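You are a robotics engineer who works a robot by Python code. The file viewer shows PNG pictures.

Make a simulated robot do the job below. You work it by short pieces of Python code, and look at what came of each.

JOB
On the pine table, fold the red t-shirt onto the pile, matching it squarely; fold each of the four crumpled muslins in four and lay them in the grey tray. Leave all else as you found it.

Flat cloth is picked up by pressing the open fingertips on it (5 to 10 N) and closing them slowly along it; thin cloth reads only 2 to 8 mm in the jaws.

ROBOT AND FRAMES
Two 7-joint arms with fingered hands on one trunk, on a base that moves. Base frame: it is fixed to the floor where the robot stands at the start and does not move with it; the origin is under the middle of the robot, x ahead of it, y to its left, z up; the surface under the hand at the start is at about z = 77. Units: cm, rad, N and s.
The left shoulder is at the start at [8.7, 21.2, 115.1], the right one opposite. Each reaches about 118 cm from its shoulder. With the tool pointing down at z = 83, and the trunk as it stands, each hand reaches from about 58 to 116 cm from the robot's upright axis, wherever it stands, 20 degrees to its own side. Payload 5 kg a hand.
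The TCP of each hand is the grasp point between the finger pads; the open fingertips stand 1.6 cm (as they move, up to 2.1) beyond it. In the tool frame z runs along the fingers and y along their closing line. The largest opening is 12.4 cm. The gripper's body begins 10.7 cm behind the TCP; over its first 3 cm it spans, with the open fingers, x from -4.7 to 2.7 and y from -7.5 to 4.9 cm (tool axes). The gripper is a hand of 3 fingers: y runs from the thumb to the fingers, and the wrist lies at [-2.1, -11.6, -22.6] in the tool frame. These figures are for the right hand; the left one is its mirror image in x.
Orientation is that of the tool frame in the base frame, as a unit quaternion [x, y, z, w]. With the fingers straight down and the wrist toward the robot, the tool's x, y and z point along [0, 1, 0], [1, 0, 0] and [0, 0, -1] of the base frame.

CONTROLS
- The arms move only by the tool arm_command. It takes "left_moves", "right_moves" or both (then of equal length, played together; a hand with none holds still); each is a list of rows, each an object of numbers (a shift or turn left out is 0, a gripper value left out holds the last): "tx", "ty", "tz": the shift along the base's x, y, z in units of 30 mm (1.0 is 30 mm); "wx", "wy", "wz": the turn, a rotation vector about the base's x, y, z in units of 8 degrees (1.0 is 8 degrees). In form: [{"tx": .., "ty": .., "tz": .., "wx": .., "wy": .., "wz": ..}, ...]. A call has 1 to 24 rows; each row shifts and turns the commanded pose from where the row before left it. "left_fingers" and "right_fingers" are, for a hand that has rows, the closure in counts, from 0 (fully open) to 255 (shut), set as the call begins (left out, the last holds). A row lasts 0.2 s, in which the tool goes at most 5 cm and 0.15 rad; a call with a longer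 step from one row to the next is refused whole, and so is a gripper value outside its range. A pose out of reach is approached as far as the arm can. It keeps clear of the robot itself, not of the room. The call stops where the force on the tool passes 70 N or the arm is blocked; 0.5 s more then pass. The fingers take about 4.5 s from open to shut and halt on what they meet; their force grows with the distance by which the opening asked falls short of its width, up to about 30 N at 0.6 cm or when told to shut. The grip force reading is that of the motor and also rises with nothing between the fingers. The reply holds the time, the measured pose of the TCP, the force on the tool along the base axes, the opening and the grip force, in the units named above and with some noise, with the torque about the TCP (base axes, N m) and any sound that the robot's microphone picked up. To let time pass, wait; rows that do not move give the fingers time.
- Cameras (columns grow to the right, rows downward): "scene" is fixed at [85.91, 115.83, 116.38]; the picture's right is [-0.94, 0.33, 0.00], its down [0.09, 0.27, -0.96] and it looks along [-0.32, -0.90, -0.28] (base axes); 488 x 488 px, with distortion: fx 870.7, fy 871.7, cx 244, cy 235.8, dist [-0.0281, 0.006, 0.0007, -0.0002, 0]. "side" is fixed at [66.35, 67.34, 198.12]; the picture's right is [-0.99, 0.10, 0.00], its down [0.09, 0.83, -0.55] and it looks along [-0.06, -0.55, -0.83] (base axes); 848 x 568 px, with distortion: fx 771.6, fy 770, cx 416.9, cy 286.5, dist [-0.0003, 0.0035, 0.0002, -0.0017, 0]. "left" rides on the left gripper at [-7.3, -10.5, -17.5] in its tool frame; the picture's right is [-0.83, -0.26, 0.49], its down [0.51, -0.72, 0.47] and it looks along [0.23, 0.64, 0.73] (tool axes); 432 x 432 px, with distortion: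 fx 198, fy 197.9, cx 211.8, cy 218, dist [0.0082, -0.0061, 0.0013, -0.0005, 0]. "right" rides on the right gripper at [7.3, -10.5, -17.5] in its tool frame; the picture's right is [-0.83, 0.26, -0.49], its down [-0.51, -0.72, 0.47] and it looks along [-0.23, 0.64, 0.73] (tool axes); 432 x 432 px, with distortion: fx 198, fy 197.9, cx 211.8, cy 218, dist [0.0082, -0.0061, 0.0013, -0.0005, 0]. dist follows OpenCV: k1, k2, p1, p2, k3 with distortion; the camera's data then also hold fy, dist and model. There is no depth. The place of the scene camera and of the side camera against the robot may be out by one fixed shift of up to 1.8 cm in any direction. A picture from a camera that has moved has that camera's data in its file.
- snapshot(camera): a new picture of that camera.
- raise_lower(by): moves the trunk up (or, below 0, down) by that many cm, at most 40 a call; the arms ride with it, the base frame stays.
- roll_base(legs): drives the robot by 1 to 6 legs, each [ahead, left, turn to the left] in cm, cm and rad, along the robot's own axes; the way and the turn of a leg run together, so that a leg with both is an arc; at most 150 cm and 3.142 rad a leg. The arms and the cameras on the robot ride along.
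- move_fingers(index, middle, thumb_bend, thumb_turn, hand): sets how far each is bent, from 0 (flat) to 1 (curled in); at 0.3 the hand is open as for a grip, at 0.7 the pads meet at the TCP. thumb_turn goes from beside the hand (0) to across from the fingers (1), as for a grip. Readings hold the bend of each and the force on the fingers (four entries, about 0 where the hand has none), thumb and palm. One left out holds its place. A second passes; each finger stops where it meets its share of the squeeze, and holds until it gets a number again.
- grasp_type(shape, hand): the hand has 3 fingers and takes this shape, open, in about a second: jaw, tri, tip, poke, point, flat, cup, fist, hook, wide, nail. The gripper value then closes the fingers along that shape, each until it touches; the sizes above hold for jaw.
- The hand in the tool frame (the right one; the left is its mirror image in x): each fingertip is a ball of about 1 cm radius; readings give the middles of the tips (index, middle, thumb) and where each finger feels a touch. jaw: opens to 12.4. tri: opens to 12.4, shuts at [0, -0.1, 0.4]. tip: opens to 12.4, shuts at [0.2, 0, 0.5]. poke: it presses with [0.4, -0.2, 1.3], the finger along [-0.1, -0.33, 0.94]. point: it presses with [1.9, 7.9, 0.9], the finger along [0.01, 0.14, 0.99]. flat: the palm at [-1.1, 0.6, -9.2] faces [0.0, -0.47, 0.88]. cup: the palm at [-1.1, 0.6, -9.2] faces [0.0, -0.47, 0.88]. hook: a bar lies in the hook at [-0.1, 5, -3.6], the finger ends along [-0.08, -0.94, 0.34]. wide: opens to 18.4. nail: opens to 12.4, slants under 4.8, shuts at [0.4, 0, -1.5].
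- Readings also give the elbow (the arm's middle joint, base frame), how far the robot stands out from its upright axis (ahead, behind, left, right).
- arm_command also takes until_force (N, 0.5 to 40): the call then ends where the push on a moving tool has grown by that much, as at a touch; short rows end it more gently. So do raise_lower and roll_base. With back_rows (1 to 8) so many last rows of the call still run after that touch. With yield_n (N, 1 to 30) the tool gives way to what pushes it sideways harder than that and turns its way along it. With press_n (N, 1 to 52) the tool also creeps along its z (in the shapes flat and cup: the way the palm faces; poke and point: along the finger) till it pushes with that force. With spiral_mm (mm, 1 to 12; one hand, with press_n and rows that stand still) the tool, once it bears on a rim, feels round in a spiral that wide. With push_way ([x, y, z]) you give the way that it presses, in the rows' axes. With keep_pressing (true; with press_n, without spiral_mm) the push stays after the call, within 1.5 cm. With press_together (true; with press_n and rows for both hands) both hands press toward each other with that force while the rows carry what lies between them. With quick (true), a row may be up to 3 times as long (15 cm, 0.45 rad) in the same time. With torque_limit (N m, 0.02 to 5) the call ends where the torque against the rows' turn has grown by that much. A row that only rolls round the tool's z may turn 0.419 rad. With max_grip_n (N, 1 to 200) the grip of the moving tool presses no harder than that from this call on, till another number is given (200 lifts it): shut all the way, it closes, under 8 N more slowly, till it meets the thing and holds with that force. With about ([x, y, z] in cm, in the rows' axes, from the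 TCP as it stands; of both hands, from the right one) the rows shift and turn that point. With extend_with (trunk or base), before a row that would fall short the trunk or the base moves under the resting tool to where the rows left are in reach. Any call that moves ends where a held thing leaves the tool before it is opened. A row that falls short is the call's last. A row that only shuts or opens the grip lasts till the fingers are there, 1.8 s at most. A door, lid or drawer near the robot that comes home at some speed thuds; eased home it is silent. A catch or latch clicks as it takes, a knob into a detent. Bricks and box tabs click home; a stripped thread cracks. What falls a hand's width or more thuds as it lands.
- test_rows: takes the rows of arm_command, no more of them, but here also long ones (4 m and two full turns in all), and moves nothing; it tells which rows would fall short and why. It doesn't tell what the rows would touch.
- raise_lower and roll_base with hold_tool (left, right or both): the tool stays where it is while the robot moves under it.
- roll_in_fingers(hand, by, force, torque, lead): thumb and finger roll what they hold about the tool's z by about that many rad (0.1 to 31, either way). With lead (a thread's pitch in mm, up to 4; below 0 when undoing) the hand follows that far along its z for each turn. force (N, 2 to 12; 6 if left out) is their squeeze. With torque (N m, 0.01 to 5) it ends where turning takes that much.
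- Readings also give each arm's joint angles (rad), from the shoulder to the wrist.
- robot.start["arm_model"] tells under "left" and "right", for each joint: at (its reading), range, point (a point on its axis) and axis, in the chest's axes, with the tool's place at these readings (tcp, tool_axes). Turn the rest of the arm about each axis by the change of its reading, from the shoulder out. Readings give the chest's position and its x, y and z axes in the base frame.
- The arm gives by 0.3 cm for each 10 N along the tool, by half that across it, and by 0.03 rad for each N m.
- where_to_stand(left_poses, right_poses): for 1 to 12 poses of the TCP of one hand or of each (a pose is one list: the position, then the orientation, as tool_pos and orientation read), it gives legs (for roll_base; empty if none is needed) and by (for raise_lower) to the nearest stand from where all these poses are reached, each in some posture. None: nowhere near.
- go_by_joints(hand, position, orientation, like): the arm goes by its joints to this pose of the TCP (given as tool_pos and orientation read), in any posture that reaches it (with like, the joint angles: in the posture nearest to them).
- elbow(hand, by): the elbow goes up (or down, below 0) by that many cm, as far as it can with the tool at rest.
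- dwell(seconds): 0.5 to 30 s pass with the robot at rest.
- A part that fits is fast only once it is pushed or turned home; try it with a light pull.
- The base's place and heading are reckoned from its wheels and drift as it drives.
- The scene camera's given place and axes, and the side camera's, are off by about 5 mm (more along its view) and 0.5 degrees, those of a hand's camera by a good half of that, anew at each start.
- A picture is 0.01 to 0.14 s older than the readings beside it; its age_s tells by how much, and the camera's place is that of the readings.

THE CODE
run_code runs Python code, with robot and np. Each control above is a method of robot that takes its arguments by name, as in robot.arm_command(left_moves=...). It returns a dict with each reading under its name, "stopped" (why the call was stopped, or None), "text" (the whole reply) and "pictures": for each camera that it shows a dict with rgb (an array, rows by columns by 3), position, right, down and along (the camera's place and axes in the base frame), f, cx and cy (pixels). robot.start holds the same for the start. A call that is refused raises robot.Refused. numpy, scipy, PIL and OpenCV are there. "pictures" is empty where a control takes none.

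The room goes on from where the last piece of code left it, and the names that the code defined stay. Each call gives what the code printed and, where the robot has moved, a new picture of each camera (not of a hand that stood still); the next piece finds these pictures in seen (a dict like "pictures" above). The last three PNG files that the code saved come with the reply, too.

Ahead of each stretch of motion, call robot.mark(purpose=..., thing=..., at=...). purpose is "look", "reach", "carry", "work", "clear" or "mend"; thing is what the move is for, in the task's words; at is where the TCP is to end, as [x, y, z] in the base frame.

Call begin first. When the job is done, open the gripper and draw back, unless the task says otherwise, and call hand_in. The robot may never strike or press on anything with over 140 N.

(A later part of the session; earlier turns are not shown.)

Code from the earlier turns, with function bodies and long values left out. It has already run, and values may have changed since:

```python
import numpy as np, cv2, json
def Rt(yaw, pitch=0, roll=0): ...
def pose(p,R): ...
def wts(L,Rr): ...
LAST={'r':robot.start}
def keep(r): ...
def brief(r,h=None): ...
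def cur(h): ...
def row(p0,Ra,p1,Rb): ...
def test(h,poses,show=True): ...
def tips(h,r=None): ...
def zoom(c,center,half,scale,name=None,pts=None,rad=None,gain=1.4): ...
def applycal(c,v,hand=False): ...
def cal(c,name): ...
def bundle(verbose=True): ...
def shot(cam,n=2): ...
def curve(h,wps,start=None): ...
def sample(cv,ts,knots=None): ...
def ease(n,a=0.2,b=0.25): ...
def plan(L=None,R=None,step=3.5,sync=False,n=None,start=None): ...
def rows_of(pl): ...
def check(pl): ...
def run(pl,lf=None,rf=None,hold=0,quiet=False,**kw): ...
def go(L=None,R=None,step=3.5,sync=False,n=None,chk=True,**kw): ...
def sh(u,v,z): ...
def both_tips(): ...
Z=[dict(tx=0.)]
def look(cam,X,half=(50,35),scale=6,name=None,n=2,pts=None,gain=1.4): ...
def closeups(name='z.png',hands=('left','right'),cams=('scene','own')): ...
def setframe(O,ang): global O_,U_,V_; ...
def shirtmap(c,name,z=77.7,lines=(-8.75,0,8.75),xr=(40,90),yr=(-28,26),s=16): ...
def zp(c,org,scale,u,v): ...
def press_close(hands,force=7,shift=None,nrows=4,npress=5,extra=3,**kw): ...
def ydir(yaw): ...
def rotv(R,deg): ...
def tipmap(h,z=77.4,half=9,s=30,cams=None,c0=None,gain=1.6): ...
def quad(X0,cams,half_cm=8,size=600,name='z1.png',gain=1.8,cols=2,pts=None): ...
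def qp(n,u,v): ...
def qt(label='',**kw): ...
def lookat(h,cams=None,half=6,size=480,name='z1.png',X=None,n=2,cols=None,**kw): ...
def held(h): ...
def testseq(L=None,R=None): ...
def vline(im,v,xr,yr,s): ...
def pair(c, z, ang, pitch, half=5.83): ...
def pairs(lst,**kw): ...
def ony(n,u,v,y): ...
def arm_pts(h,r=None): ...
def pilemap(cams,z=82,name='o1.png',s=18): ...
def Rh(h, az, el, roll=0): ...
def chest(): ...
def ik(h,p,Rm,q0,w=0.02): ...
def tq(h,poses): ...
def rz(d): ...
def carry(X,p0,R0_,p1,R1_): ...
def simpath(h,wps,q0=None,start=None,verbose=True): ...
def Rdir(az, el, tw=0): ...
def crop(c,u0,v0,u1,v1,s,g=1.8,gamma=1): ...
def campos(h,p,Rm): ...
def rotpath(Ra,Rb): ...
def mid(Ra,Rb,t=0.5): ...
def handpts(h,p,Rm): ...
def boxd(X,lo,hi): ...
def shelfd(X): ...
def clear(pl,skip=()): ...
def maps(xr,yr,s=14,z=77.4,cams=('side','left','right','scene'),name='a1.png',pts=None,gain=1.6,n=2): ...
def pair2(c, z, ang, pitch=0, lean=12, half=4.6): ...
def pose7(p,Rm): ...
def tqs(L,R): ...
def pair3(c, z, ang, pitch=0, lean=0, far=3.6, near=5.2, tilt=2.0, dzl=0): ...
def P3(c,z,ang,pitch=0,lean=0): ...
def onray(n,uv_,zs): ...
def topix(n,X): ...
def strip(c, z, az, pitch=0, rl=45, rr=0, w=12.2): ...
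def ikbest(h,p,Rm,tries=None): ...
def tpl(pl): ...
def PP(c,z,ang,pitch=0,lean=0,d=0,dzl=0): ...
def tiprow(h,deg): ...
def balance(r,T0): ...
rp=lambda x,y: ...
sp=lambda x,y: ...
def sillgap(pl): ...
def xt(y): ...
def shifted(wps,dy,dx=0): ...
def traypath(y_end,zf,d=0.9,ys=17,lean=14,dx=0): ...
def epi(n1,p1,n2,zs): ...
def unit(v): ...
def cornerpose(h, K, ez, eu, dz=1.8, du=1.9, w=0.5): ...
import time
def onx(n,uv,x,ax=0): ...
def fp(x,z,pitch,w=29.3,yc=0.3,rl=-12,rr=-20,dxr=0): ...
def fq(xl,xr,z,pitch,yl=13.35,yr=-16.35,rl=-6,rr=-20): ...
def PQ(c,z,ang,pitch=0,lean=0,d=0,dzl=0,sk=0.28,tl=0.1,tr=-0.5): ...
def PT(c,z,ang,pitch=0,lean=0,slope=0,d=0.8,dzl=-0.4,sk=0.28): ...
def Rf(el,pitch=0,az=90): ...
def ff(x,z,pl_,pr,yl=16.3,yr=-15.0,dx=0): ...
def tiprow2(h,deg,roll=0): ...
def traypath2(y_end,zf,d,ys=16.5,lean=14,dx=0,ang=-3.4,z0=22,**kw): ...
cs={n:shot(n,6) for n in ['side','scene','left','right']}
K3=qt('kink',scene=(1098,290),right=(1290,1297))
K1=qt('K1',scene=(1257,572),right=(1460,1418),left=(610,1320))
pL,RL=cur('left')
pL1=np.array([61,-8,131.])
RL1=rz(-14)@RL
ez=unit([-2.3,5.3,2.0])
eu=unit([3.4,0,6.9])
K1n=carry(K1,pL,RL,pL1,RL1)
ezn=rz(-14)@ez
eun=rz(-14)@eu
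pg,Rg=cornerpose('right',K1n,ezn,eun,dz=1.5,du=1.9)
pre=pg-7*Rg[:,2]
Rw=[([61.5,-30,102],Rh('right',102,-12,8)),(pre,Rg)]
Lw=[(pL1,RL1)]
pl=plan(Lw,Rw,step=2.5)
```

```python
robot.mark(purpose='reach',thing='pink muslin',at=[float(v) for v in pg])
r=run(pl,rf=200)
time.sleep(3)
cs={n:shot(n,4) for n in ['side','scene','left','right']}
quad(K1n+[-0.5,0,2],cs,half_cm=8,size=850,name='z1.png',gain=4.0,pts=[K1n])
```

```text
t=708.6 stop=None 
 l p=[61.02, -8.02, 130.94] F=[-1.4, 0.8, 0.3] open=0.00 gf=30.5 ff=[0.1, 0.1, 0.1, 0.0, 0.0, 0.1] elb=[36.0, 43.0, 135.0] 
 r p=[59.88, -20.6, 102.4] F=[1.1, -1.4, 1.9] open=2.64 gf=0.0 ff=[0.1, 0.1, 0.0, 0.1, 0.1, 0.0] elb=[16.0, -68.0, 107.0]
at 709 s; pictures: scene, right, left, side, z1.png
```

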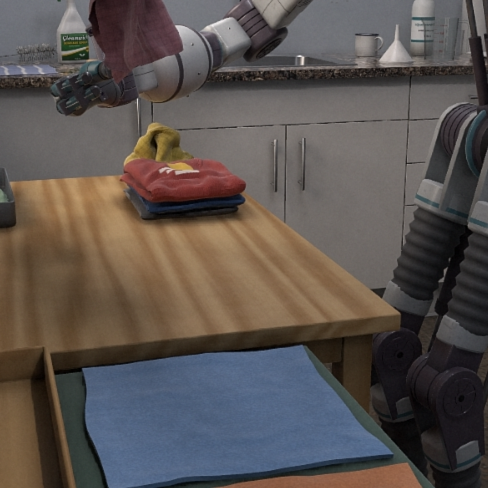

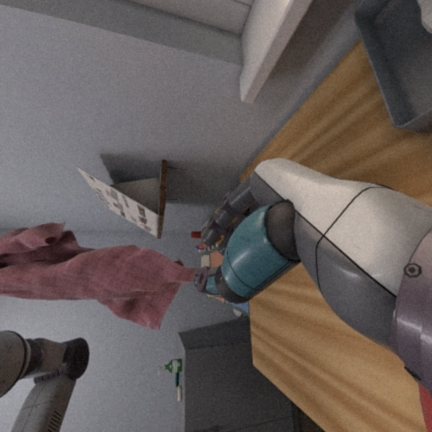

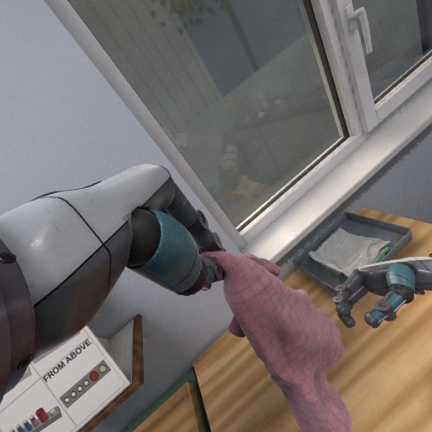

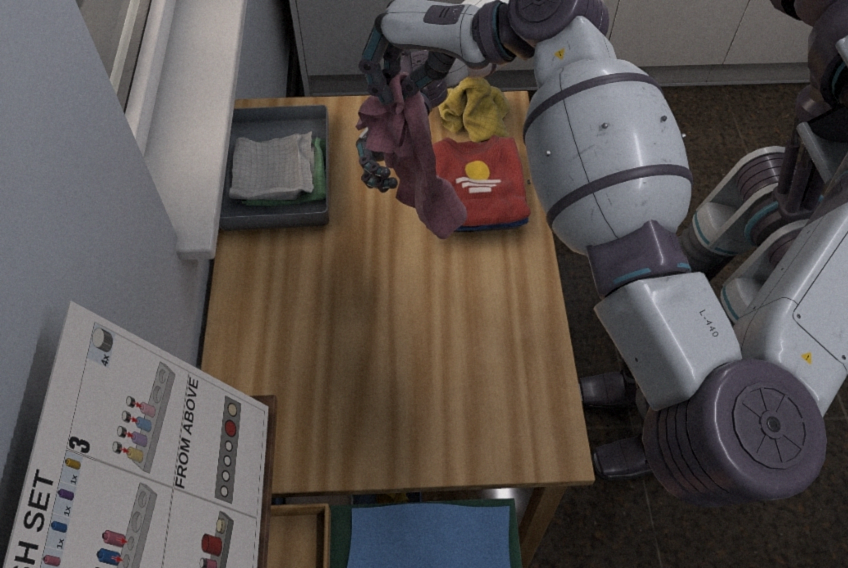

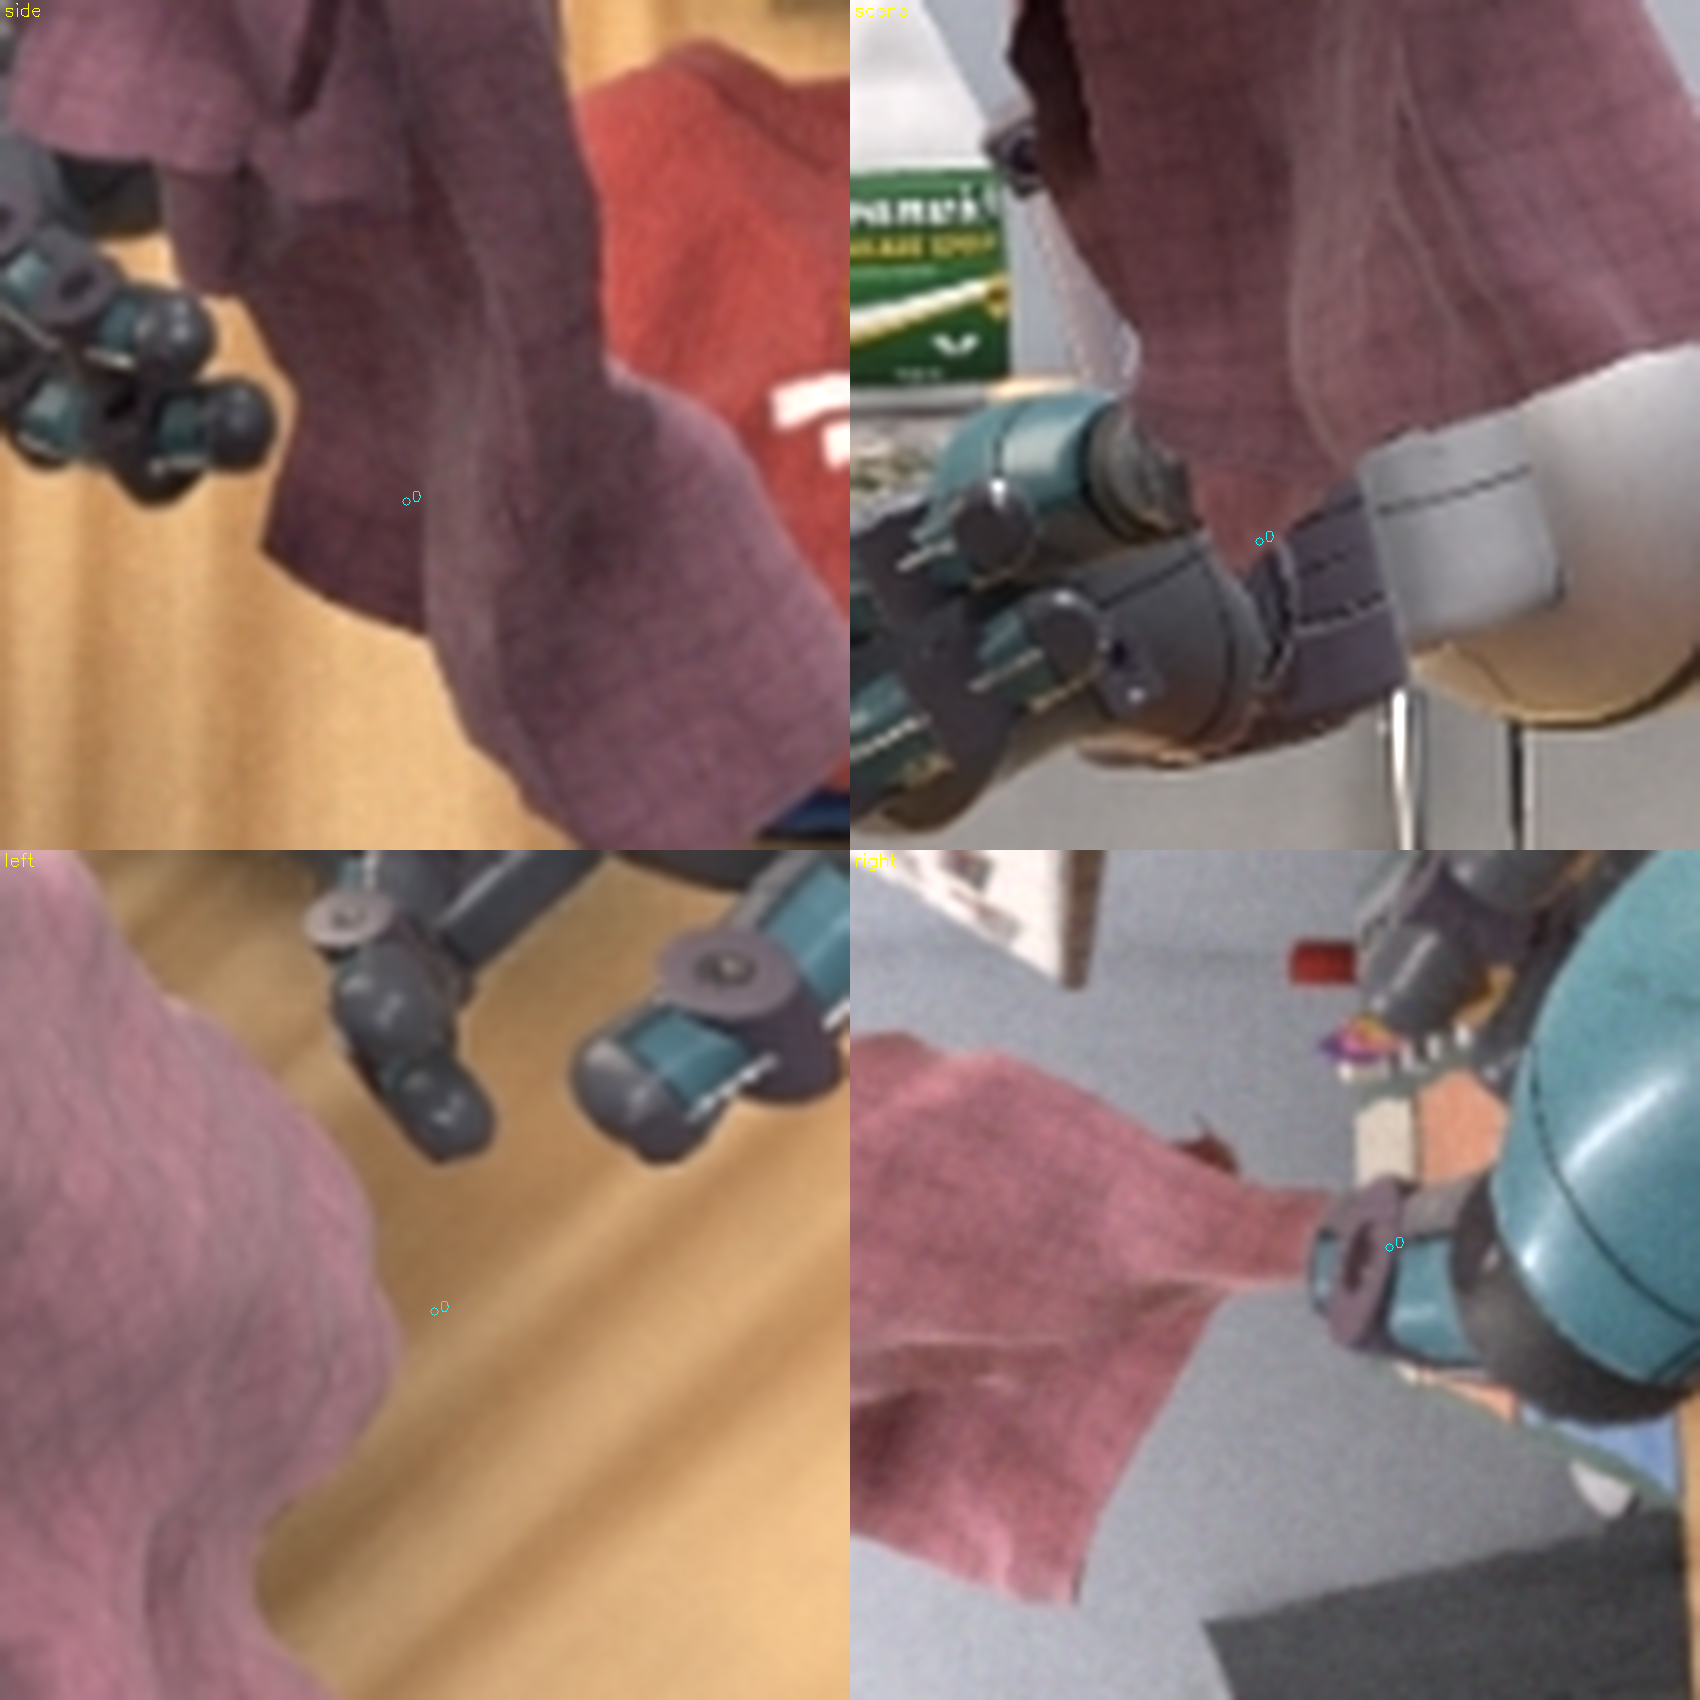

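```python
K1=qt('K1 scene-left',scene=(1243,572),left=(395,1365))
K4=qt('K4',side=(262,548),right=(1205,1122),scene=(1130,405))
qt('K4 sr',side=(262,548),right=(1205,1122))
print(epi('scene',(1243,572),'right',[101.2,101.5,101.8,102.1,102.4]))
print(epi('scene',(1243,572),'left',[101.2,101.5,101.8,102.1,102.4]))
print('side edge',epi('right',(1325,1192),'scene',[102,102.5,103,103.5,104]))
print('side edge2',epi('right',(1240,1185),'scene',[103,104,105,106]))
print('bottom edge',epi('right',(1300,1283),'scene',[102,102.5,103,103.5,104]))
N=qt('notch',right=(1225,1298),left=(255,1570))
Kk=qt('kink',right=(1000,1053),scene=(1035,170))
pR,RR=cur('right')
for X in (K1,K4,N,Kk): print(RR.T@(X-pR))
```

```text
K1 scene-left [ 58.43 -13.96 101.7 ] [0.23 0.23]
K4 [ 61.03 -11.67 105.25] [0.05 0.17 0.18]
K4 sr [ 61.02 -11.59 105.39] [0.05 0.05]
[([57.5, -19.5, 101.2], [1515.0, 1267.0]), ([58.1, -16.7, 101.5], [1449.0, 1241.0]), ([58.7, -13.9, 101.8], [1396.0, 1220.0]), ([59.2, -11.1, 102.1], [1352.0, 1203.0]), ([59.8, -8.3, 102.4], [1316.0, 1188.0])]
[([57.5, -19.5, 101.2], [616.0, 1192.0]), ([58.1, -16.7, 101.5], [494.0, 1268.0]), ([58.7, -13.9, 101.8], [371.0, 1344.0]), ([59.2, -11.1, 102.1], [248.0, 1420.0]), ([59.8, -8.3, 102.4], [125.0, 1496.0])]
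side edge [([59.8, -7.4, 102.0], [1256.0, 601.0]), ([59.6, -10.0, 102.5], [1237.0, 557.0]), ([59.3, -12.7, 103.0], [1218.0, 515.0]), ([59.1, -15.3, 103.5], [1201.0, 474.0]), ([58.9, -18.0, 104.0], [1183.0, 434.0])]
side edge2 [([60.8, 1.3, 103.0], [1303.0, 598.0]), ([60.1, -6.6, 104.0], [1245.0, 491.0]), ([59.4, -14.5, 105.0], [1194.0, 396.0]), ([58.6, -22.4, 106.0], [1148.0, 310.0])]
bottom edge [([57.8, -3.6, 102.0], [1419.0, 621.0]), ([57.7, -6.5, 102.5], [1384.0, 574.0]), ([57.6, -9.4, 103.0], [1350.0, 529.0]), ([57.6, -12.4, 103.5], [1317.0, 486.0]), ([57.5, -15.3, 104.0], [1285.0, 444.0])]
notch [ 57.12  -9.11 104.55] [0.29 0.29]
kink [ 68.38  19.98 110.97] [0.16 0.16]
[-2.35827094  0.8553121   6.35524188]
[1.54186967 2.39955411 9.00303715]
[-1.22956668 -0.04587331 11.94764669]
[ 4.59477508 15.48067723 39.13652992]
at 709 s; pictures: none, as the robot has not moved
```

```python
pg=pR+RR@np.array([-0.3,0.35,8.1])
r=go(R=[(pg,RR)],step=1.5,rf=208)
cs={n:shot(n,2) for n in ['side','scene','left','right']}
quad(pg,cs,half_cm=7,size=700,name='z1.png',gain=4.0)
```

```text
t=711.0 stop=None 
 r p=[58.55, -12.85, 104.1] F=[0.8, -1.7, 1.8] open=2.28 gf=0.1 ff=[0.1, 0.0, 0.0, 0.0, 0.1, 0.0] elb=[18.0, -65.0, 104.0]
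at 711 s; pictures: scene, right, side, z1.png
```

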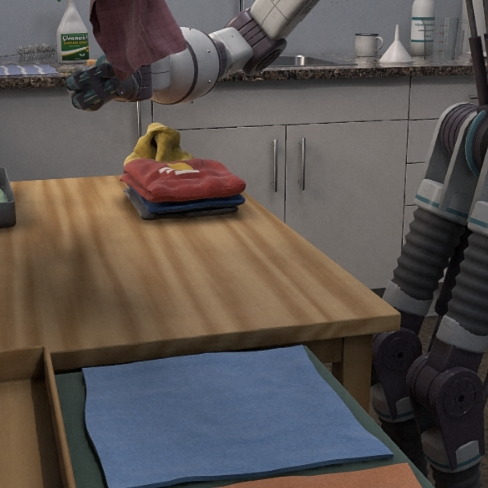

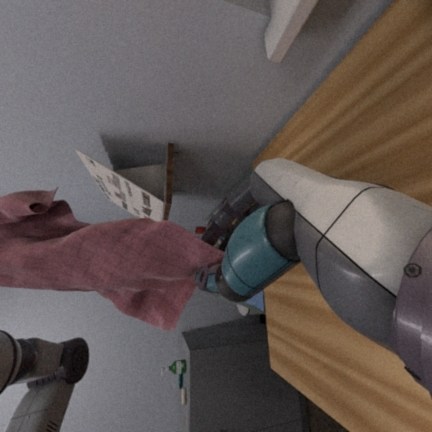

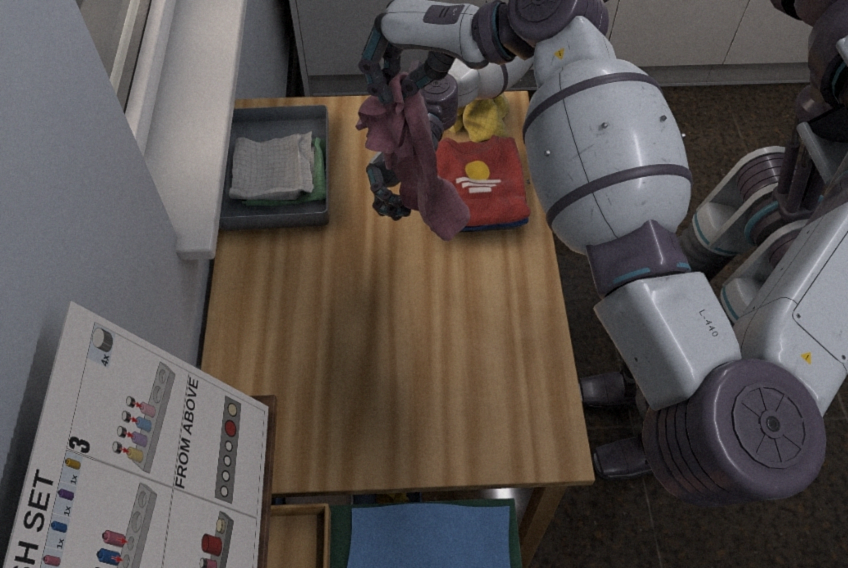

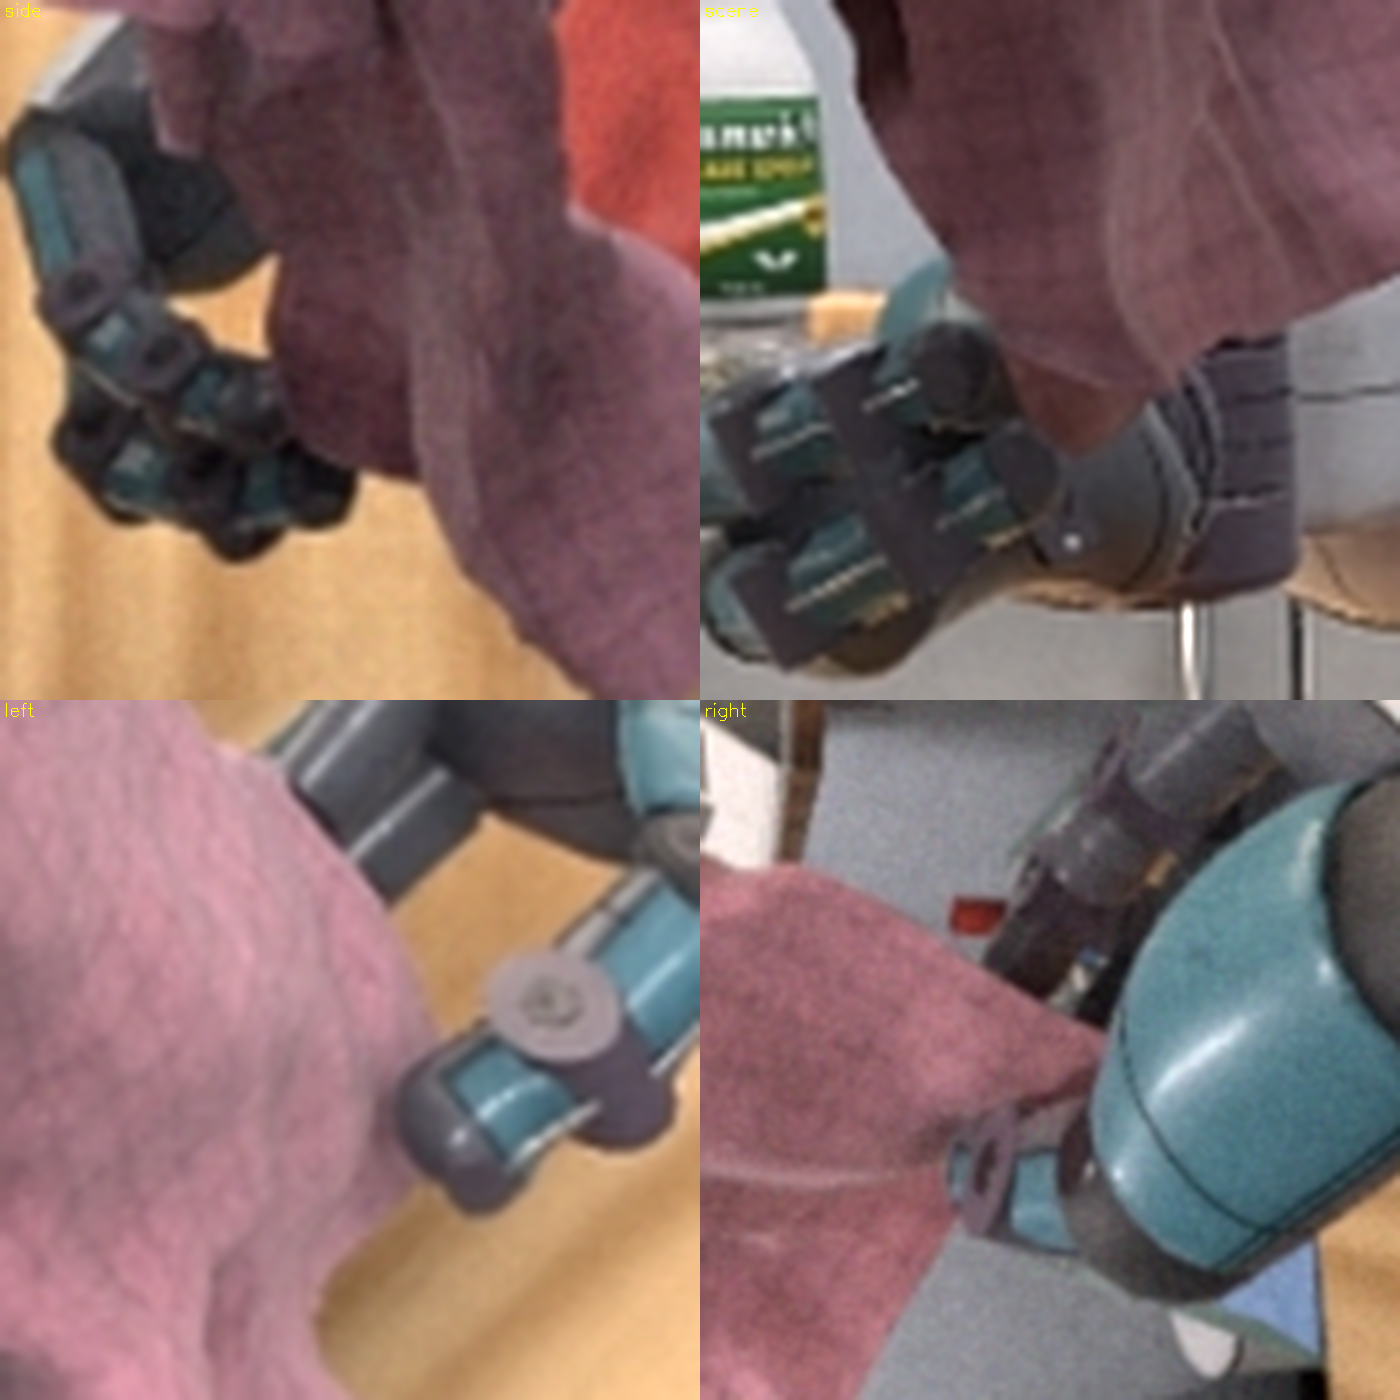

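```python
pR,RR=cur('right')
tl=lambda X:(RR.T@(np.array(X)-pR)).round(1)
K1=qt('K1',scene=(1085,455),left=(425,1180)); print(tl(K1))
for z in [102.2,102.4,102.6,102.8]:
    X=onx('scene',(1085,455),z,2); print(tl(X),topix('left',X),topix('right',X),topix('side',X))
K4=qt('K4',scene=(1010,358),side=(300,445)); print(tl(K4))
X=qt('front edge',scene=(950,275),side=(268,320)); print(tl(X))
X=qt('side edge',left=(435,1030),right=(1000,990)); print(tl(X))
X=qt('side edge',left=(390,910),right=(900,925)); print(tl(X))
print(LAST['r']['right_fingertips'])
T=[pR+RR@np.array(t) for t in LAST['r']['right_fingertips']]
cs={n:shot(n,6) for n in ['side','scene','left','right']}
quad(pg,cs,half_cm=5,size=700,name='z1.png',gain=4.5,pts=T+[K1,K4])
```

```text
K1 [ 57.73 -12.24 102.11] [0.44 0.44]
[-2.2  0.2  0.2]
[-1.9  0.2 -0.5] [ 415. 1117.] [1155. 1084.] [387. 419.]
[-1.9  1.1  1.3] [ 332. 1168.] [1114. 1077.] [377. 488.]
[-1.8  1.9  3.1] [ 249. 1219.] [1079. 1070.] [366. 557.]
[-1.8  2.7  4.9] [ 166. 1270.] [1048. 1065.] [356. 628.]
K4 [ 59.92 -10.63 104.34] [0.02 0.02]
[0.5 1.7 1.9]
front edge [ 60.48 -12.73 105.76] [0.13 0.13]
[2.3 1.1 0.2]
side edge [ 58.59 -14.22 105.27] [1.05 1.05]
[ 1.3 -0.8 -1. ]
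side edge [ 59.54 -15.24 107.21] [1.03 1.03]
[ 3.6 -1.  -1.6]
[[0.88, 2.26, 0.46], [-1.61, 2.08, 0.46], [-0.01, -2.18, 0.19]]
at 711 s; pictures: z1.png
```

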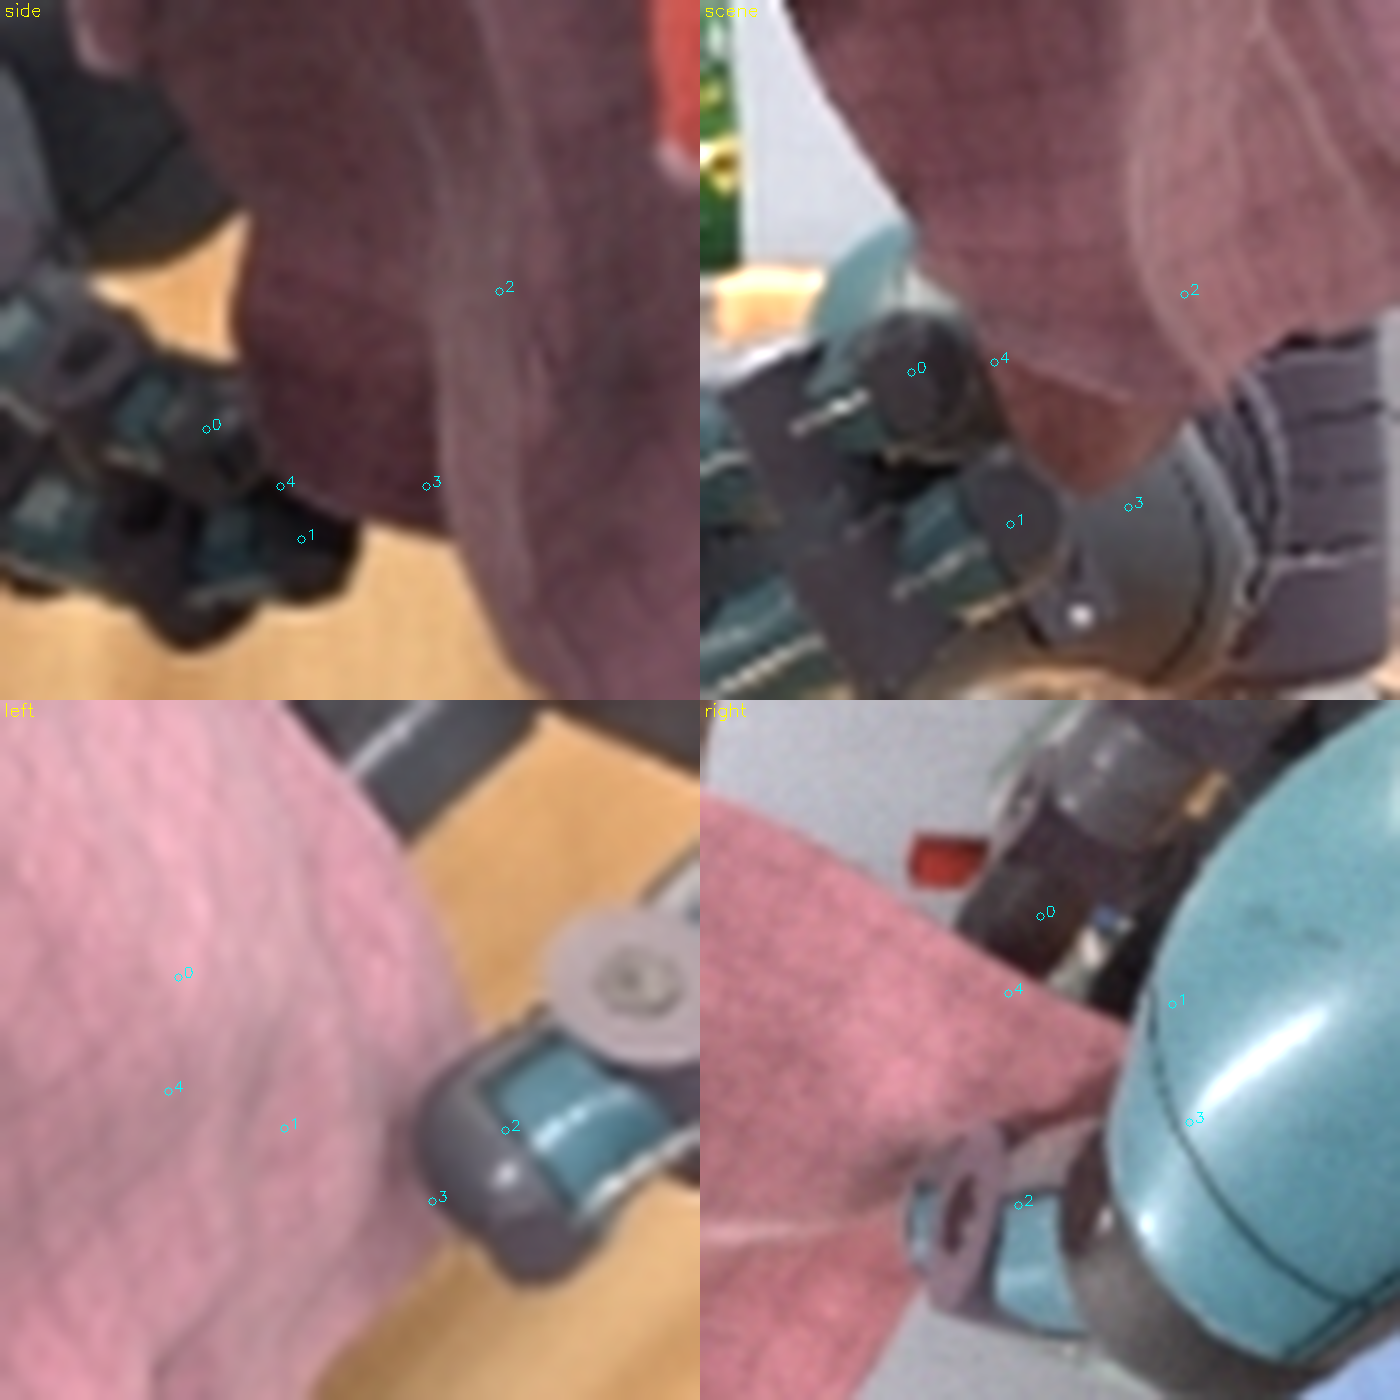

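```python
r=keep(robot.arm_command(right_moves=Z*5,right_fingers=255)); brief(r,'right')
pL,RL=cur('left')
robot.mark(purpose='work',thing='pink muslin',at=[58,-21,113])
Rw=[([58.3,-17.5,108],Rh('right',100,5,12)),([58,-21,114],Rh('right',100,-8,0))]
Lw=[([61,-2,127],RL)]
r=go(L=Lw,R=Rw,step=1.8)
time.sleep(2)
cs={n:shot(n,3) for n in ['side','scene','left','right']}
quad(np.array([59,-11,110]),cs,half_cm=20,size=800,name='z1.png',gain=3.0)
```

```text
t=713.6 stop=None 
 r p=[58.6, -12.8, 104.12] F=[0.7, -1.9, 2.0] open=0.00 gf=30.0 ff=[0.0, 0.0, 0.0, 0.0, 0.1, 0.0] elb=[18.0, -65.0, 104.0]
t=716.0 stop=None 
 l p=[60.99, -2.02, 126.99] F=[-1.0, 0.5, 0.2] open=0.00 gf=30.2 ff=[0.0, 0.0, 0.1, 0.0, 0.0, 0.0] elb=[30.0, 48.0, 133.0] 
 r p=[57.97, -21.08, 114.0] F=[0.3, -1.5, 1.4] open=0.00 gf=30.0 ff=[0.0, 0.0, 0.1, 0.1, 0.0, 0.0] elb=[16.0, -73.0, 114.0]
at 716 s; pictures: scene, right, left, side, z1.png
```

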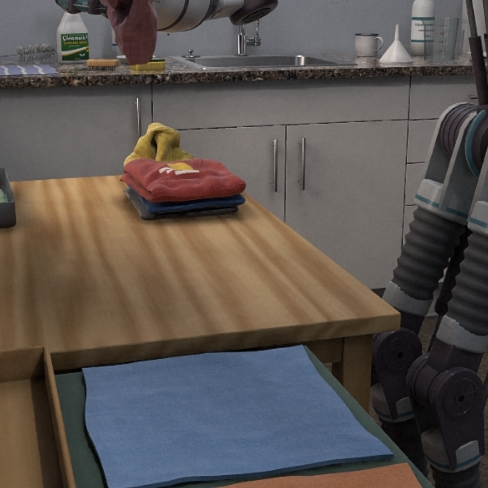

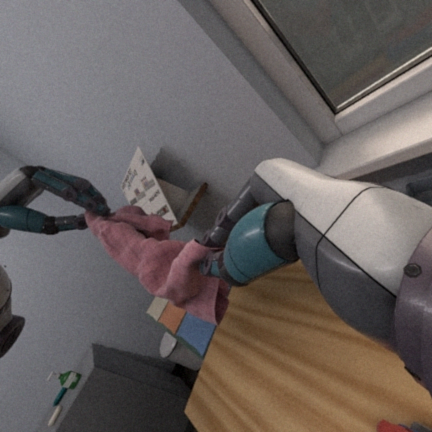

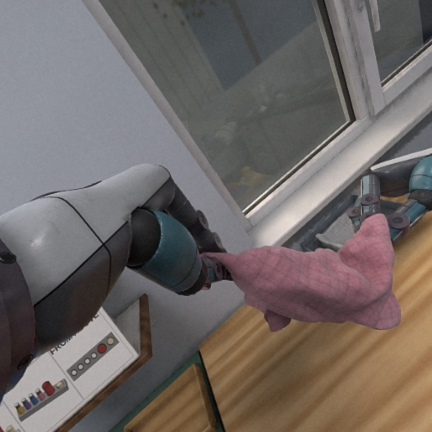

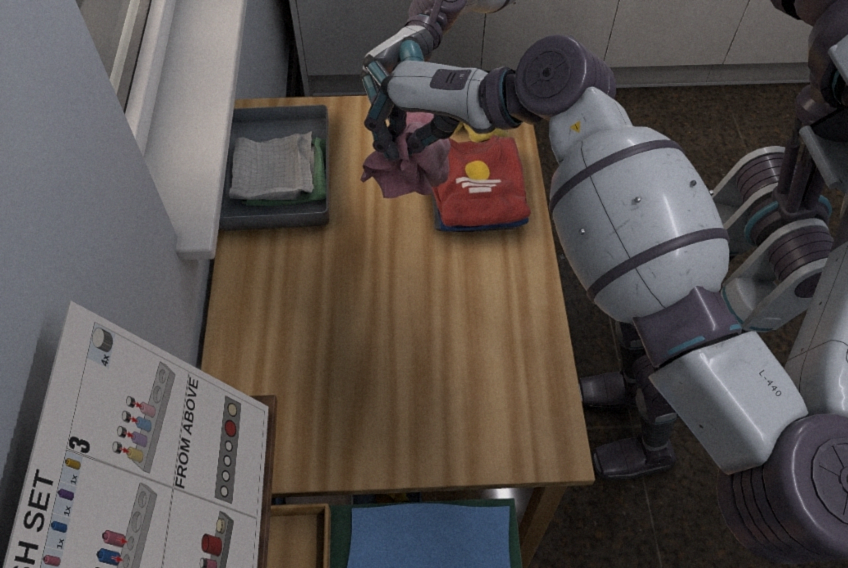

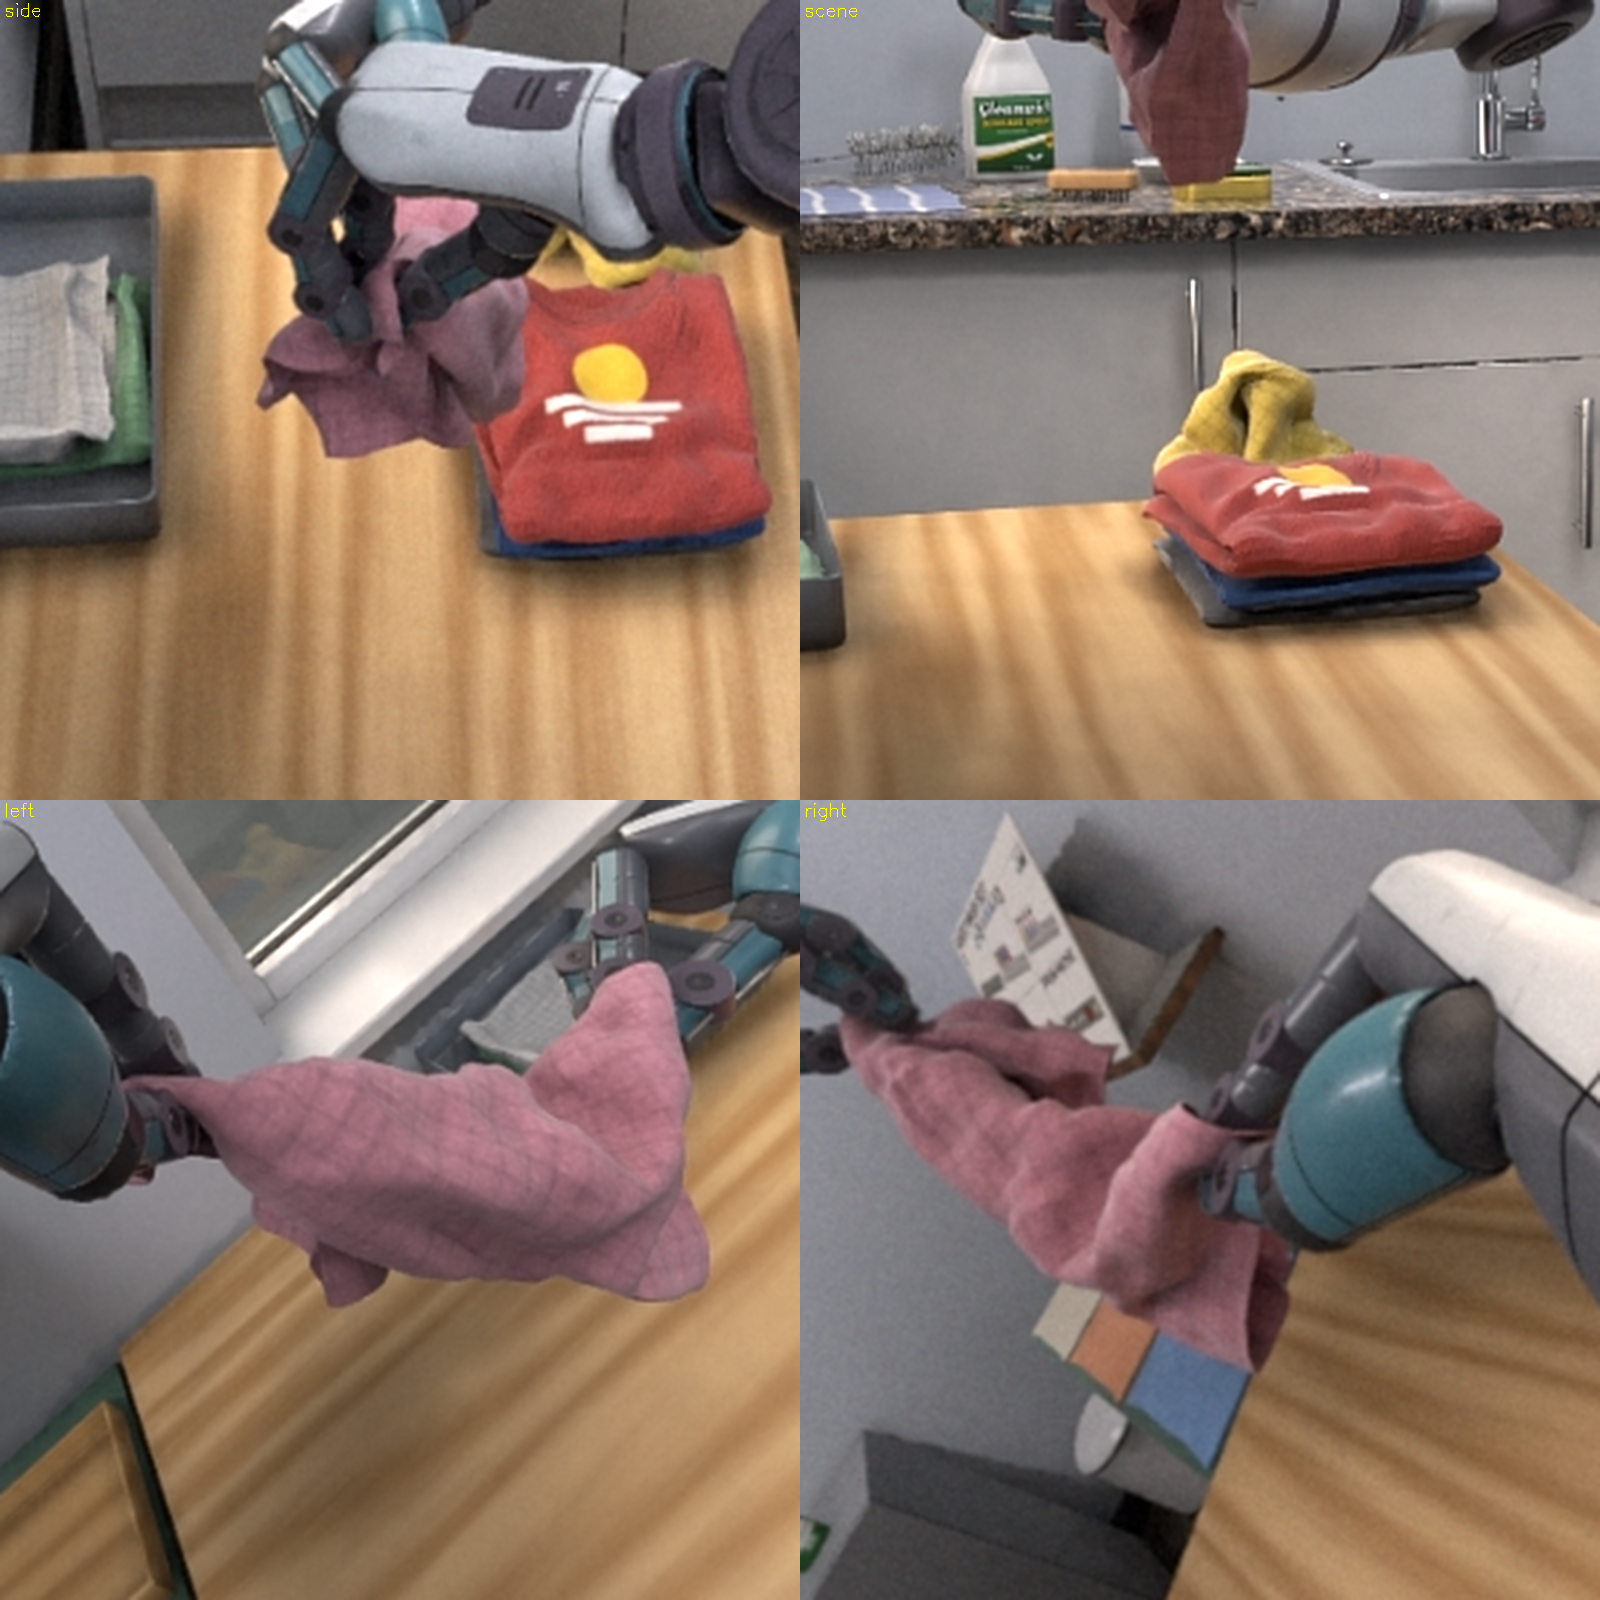

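```python
cs={n:shot(n,6) for n in ['side','scene','left','right']}
quad(np.array([58,-18,111]),{n:cs[n] for n in ['scene','right','left']},half_cm=10,size=800,name='z1.png',gain=4.0)
print(LAST['r']['right_fingertips'])
```

```text
[[0.9, 0.46, 0.54], [-1.41, 0.24, 0.42], [-0.17, -0.81, 0.34]]
at 716 s; pictures: z1.png
```

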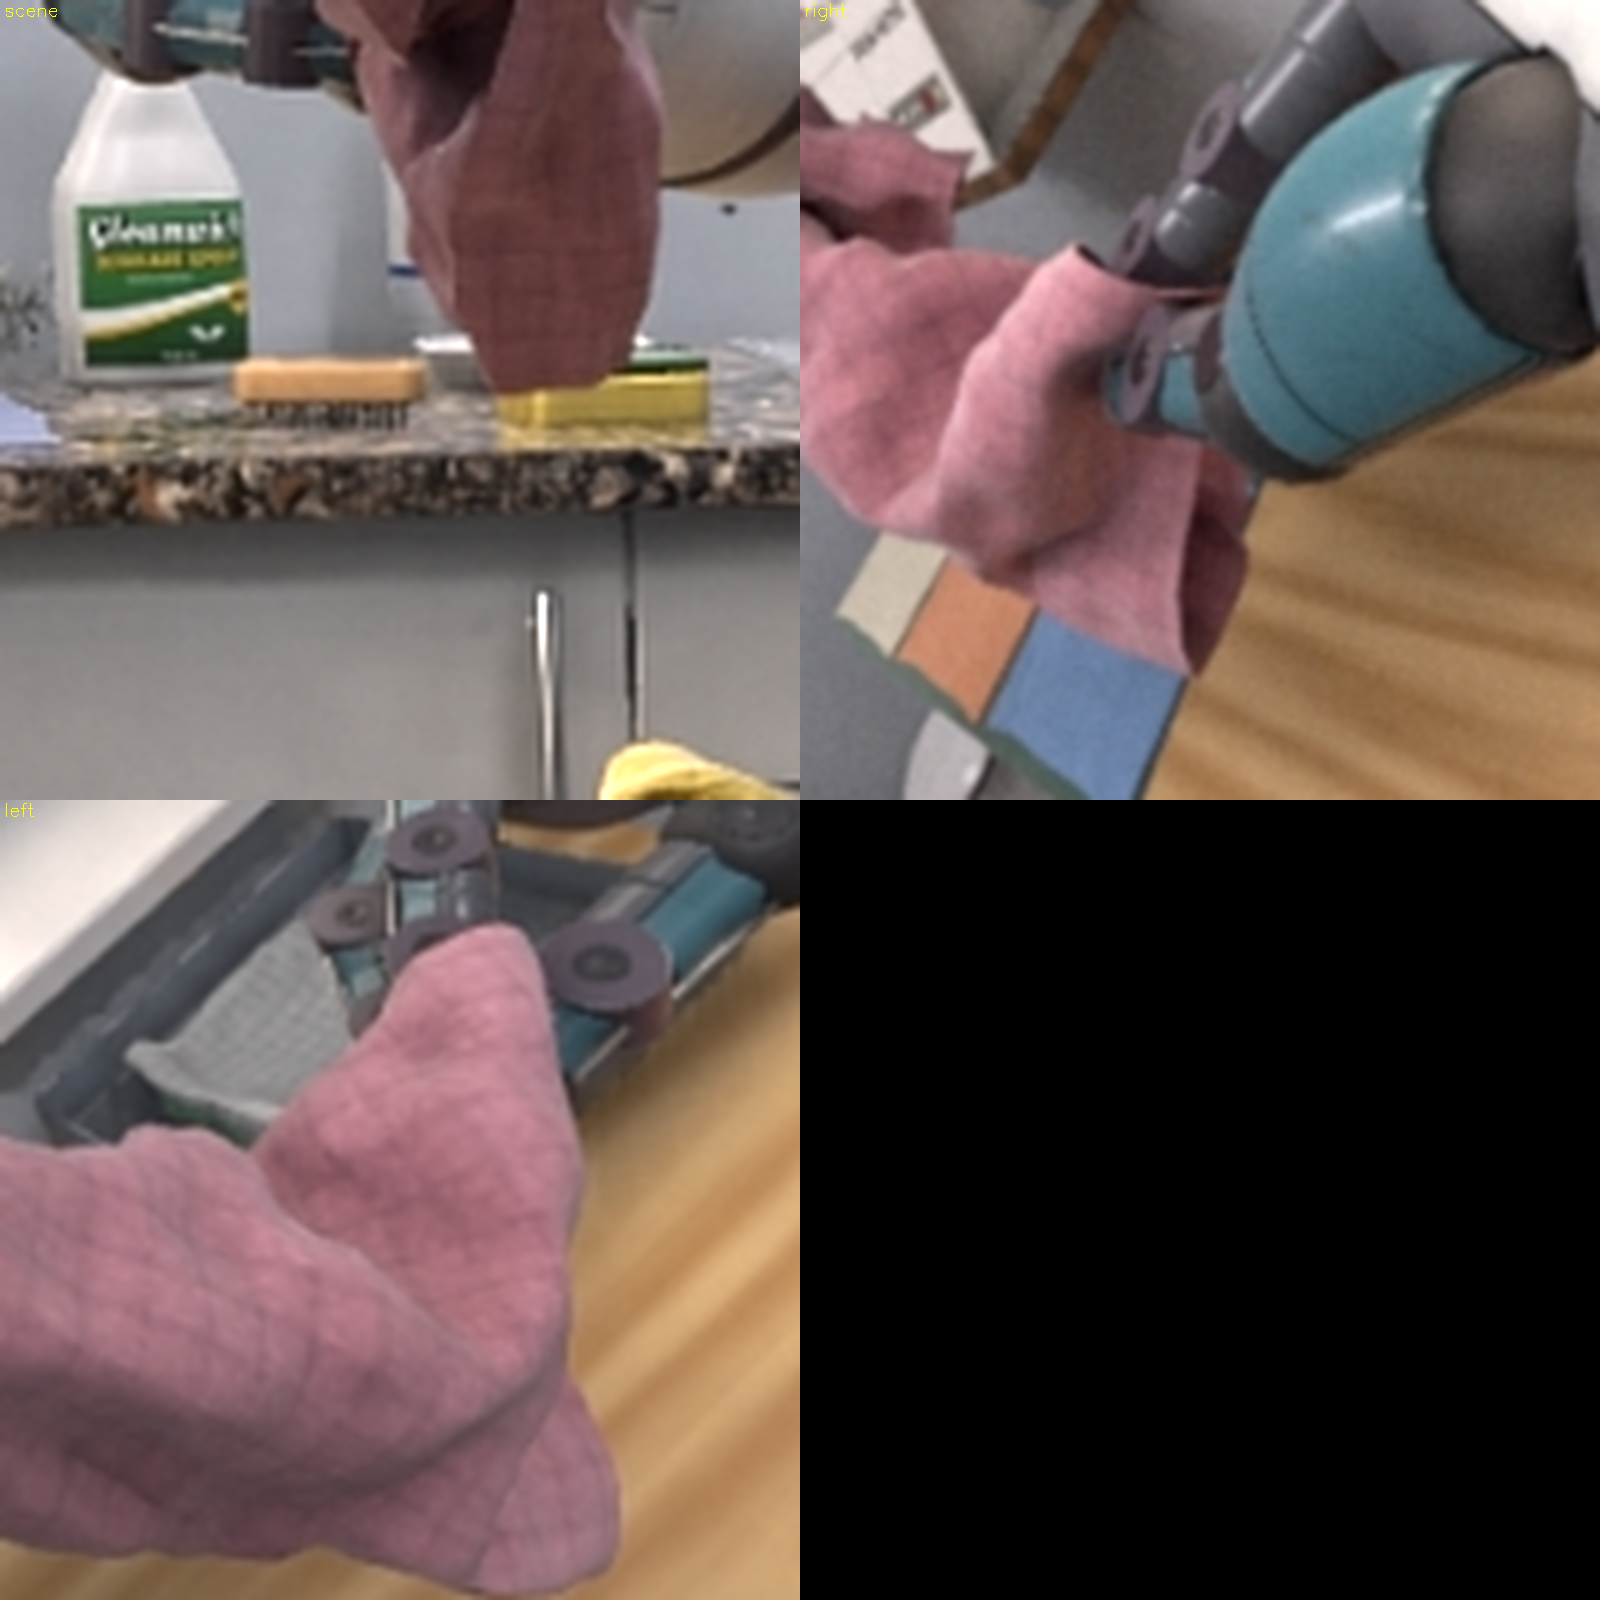

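```python
pL,RL=cur('left')
Rw=[([58.5,-22.5,120],Rh('right',102,-22,0))]
Lw=[([61,3,122],Rt(-22,20,-8))]
r=go(L=Lw,R=Rw,step=1.5)
print(np.linalg.norm(cur('left')[0]-cur('right')[0]))
time.sleep(2)
cs={n:shot(n,3) for n in ['side','scene','left','right']}
quad(np.array([59,-10,112]),cs,half_cm=20,size=800,name='z1.png',gain=3.0)
```

```text
t=717.9 stop=None 
 l p=[60.97, 2.96, 122.02] F=[-1.0, 0.5, 0.0] open=0.00 gf=30.3 ff=[0.0, 0.1, 0.1, 0.0, 0.0, 0.1] elb=[23.0, 52.0, 132.0] 
 r p=[58.54, -22.51, 120.01] F=[0.1, -1.4, 1.3] open=0.00 gf=30.2 ff=[0.0, 0.0, 0.1, 0.1, 0.0, 0.0] elb=[19.0, -76.0, 124.0]
25.664487136897947
at 720 s; pictures: scene, right, left, side, z1.png
```

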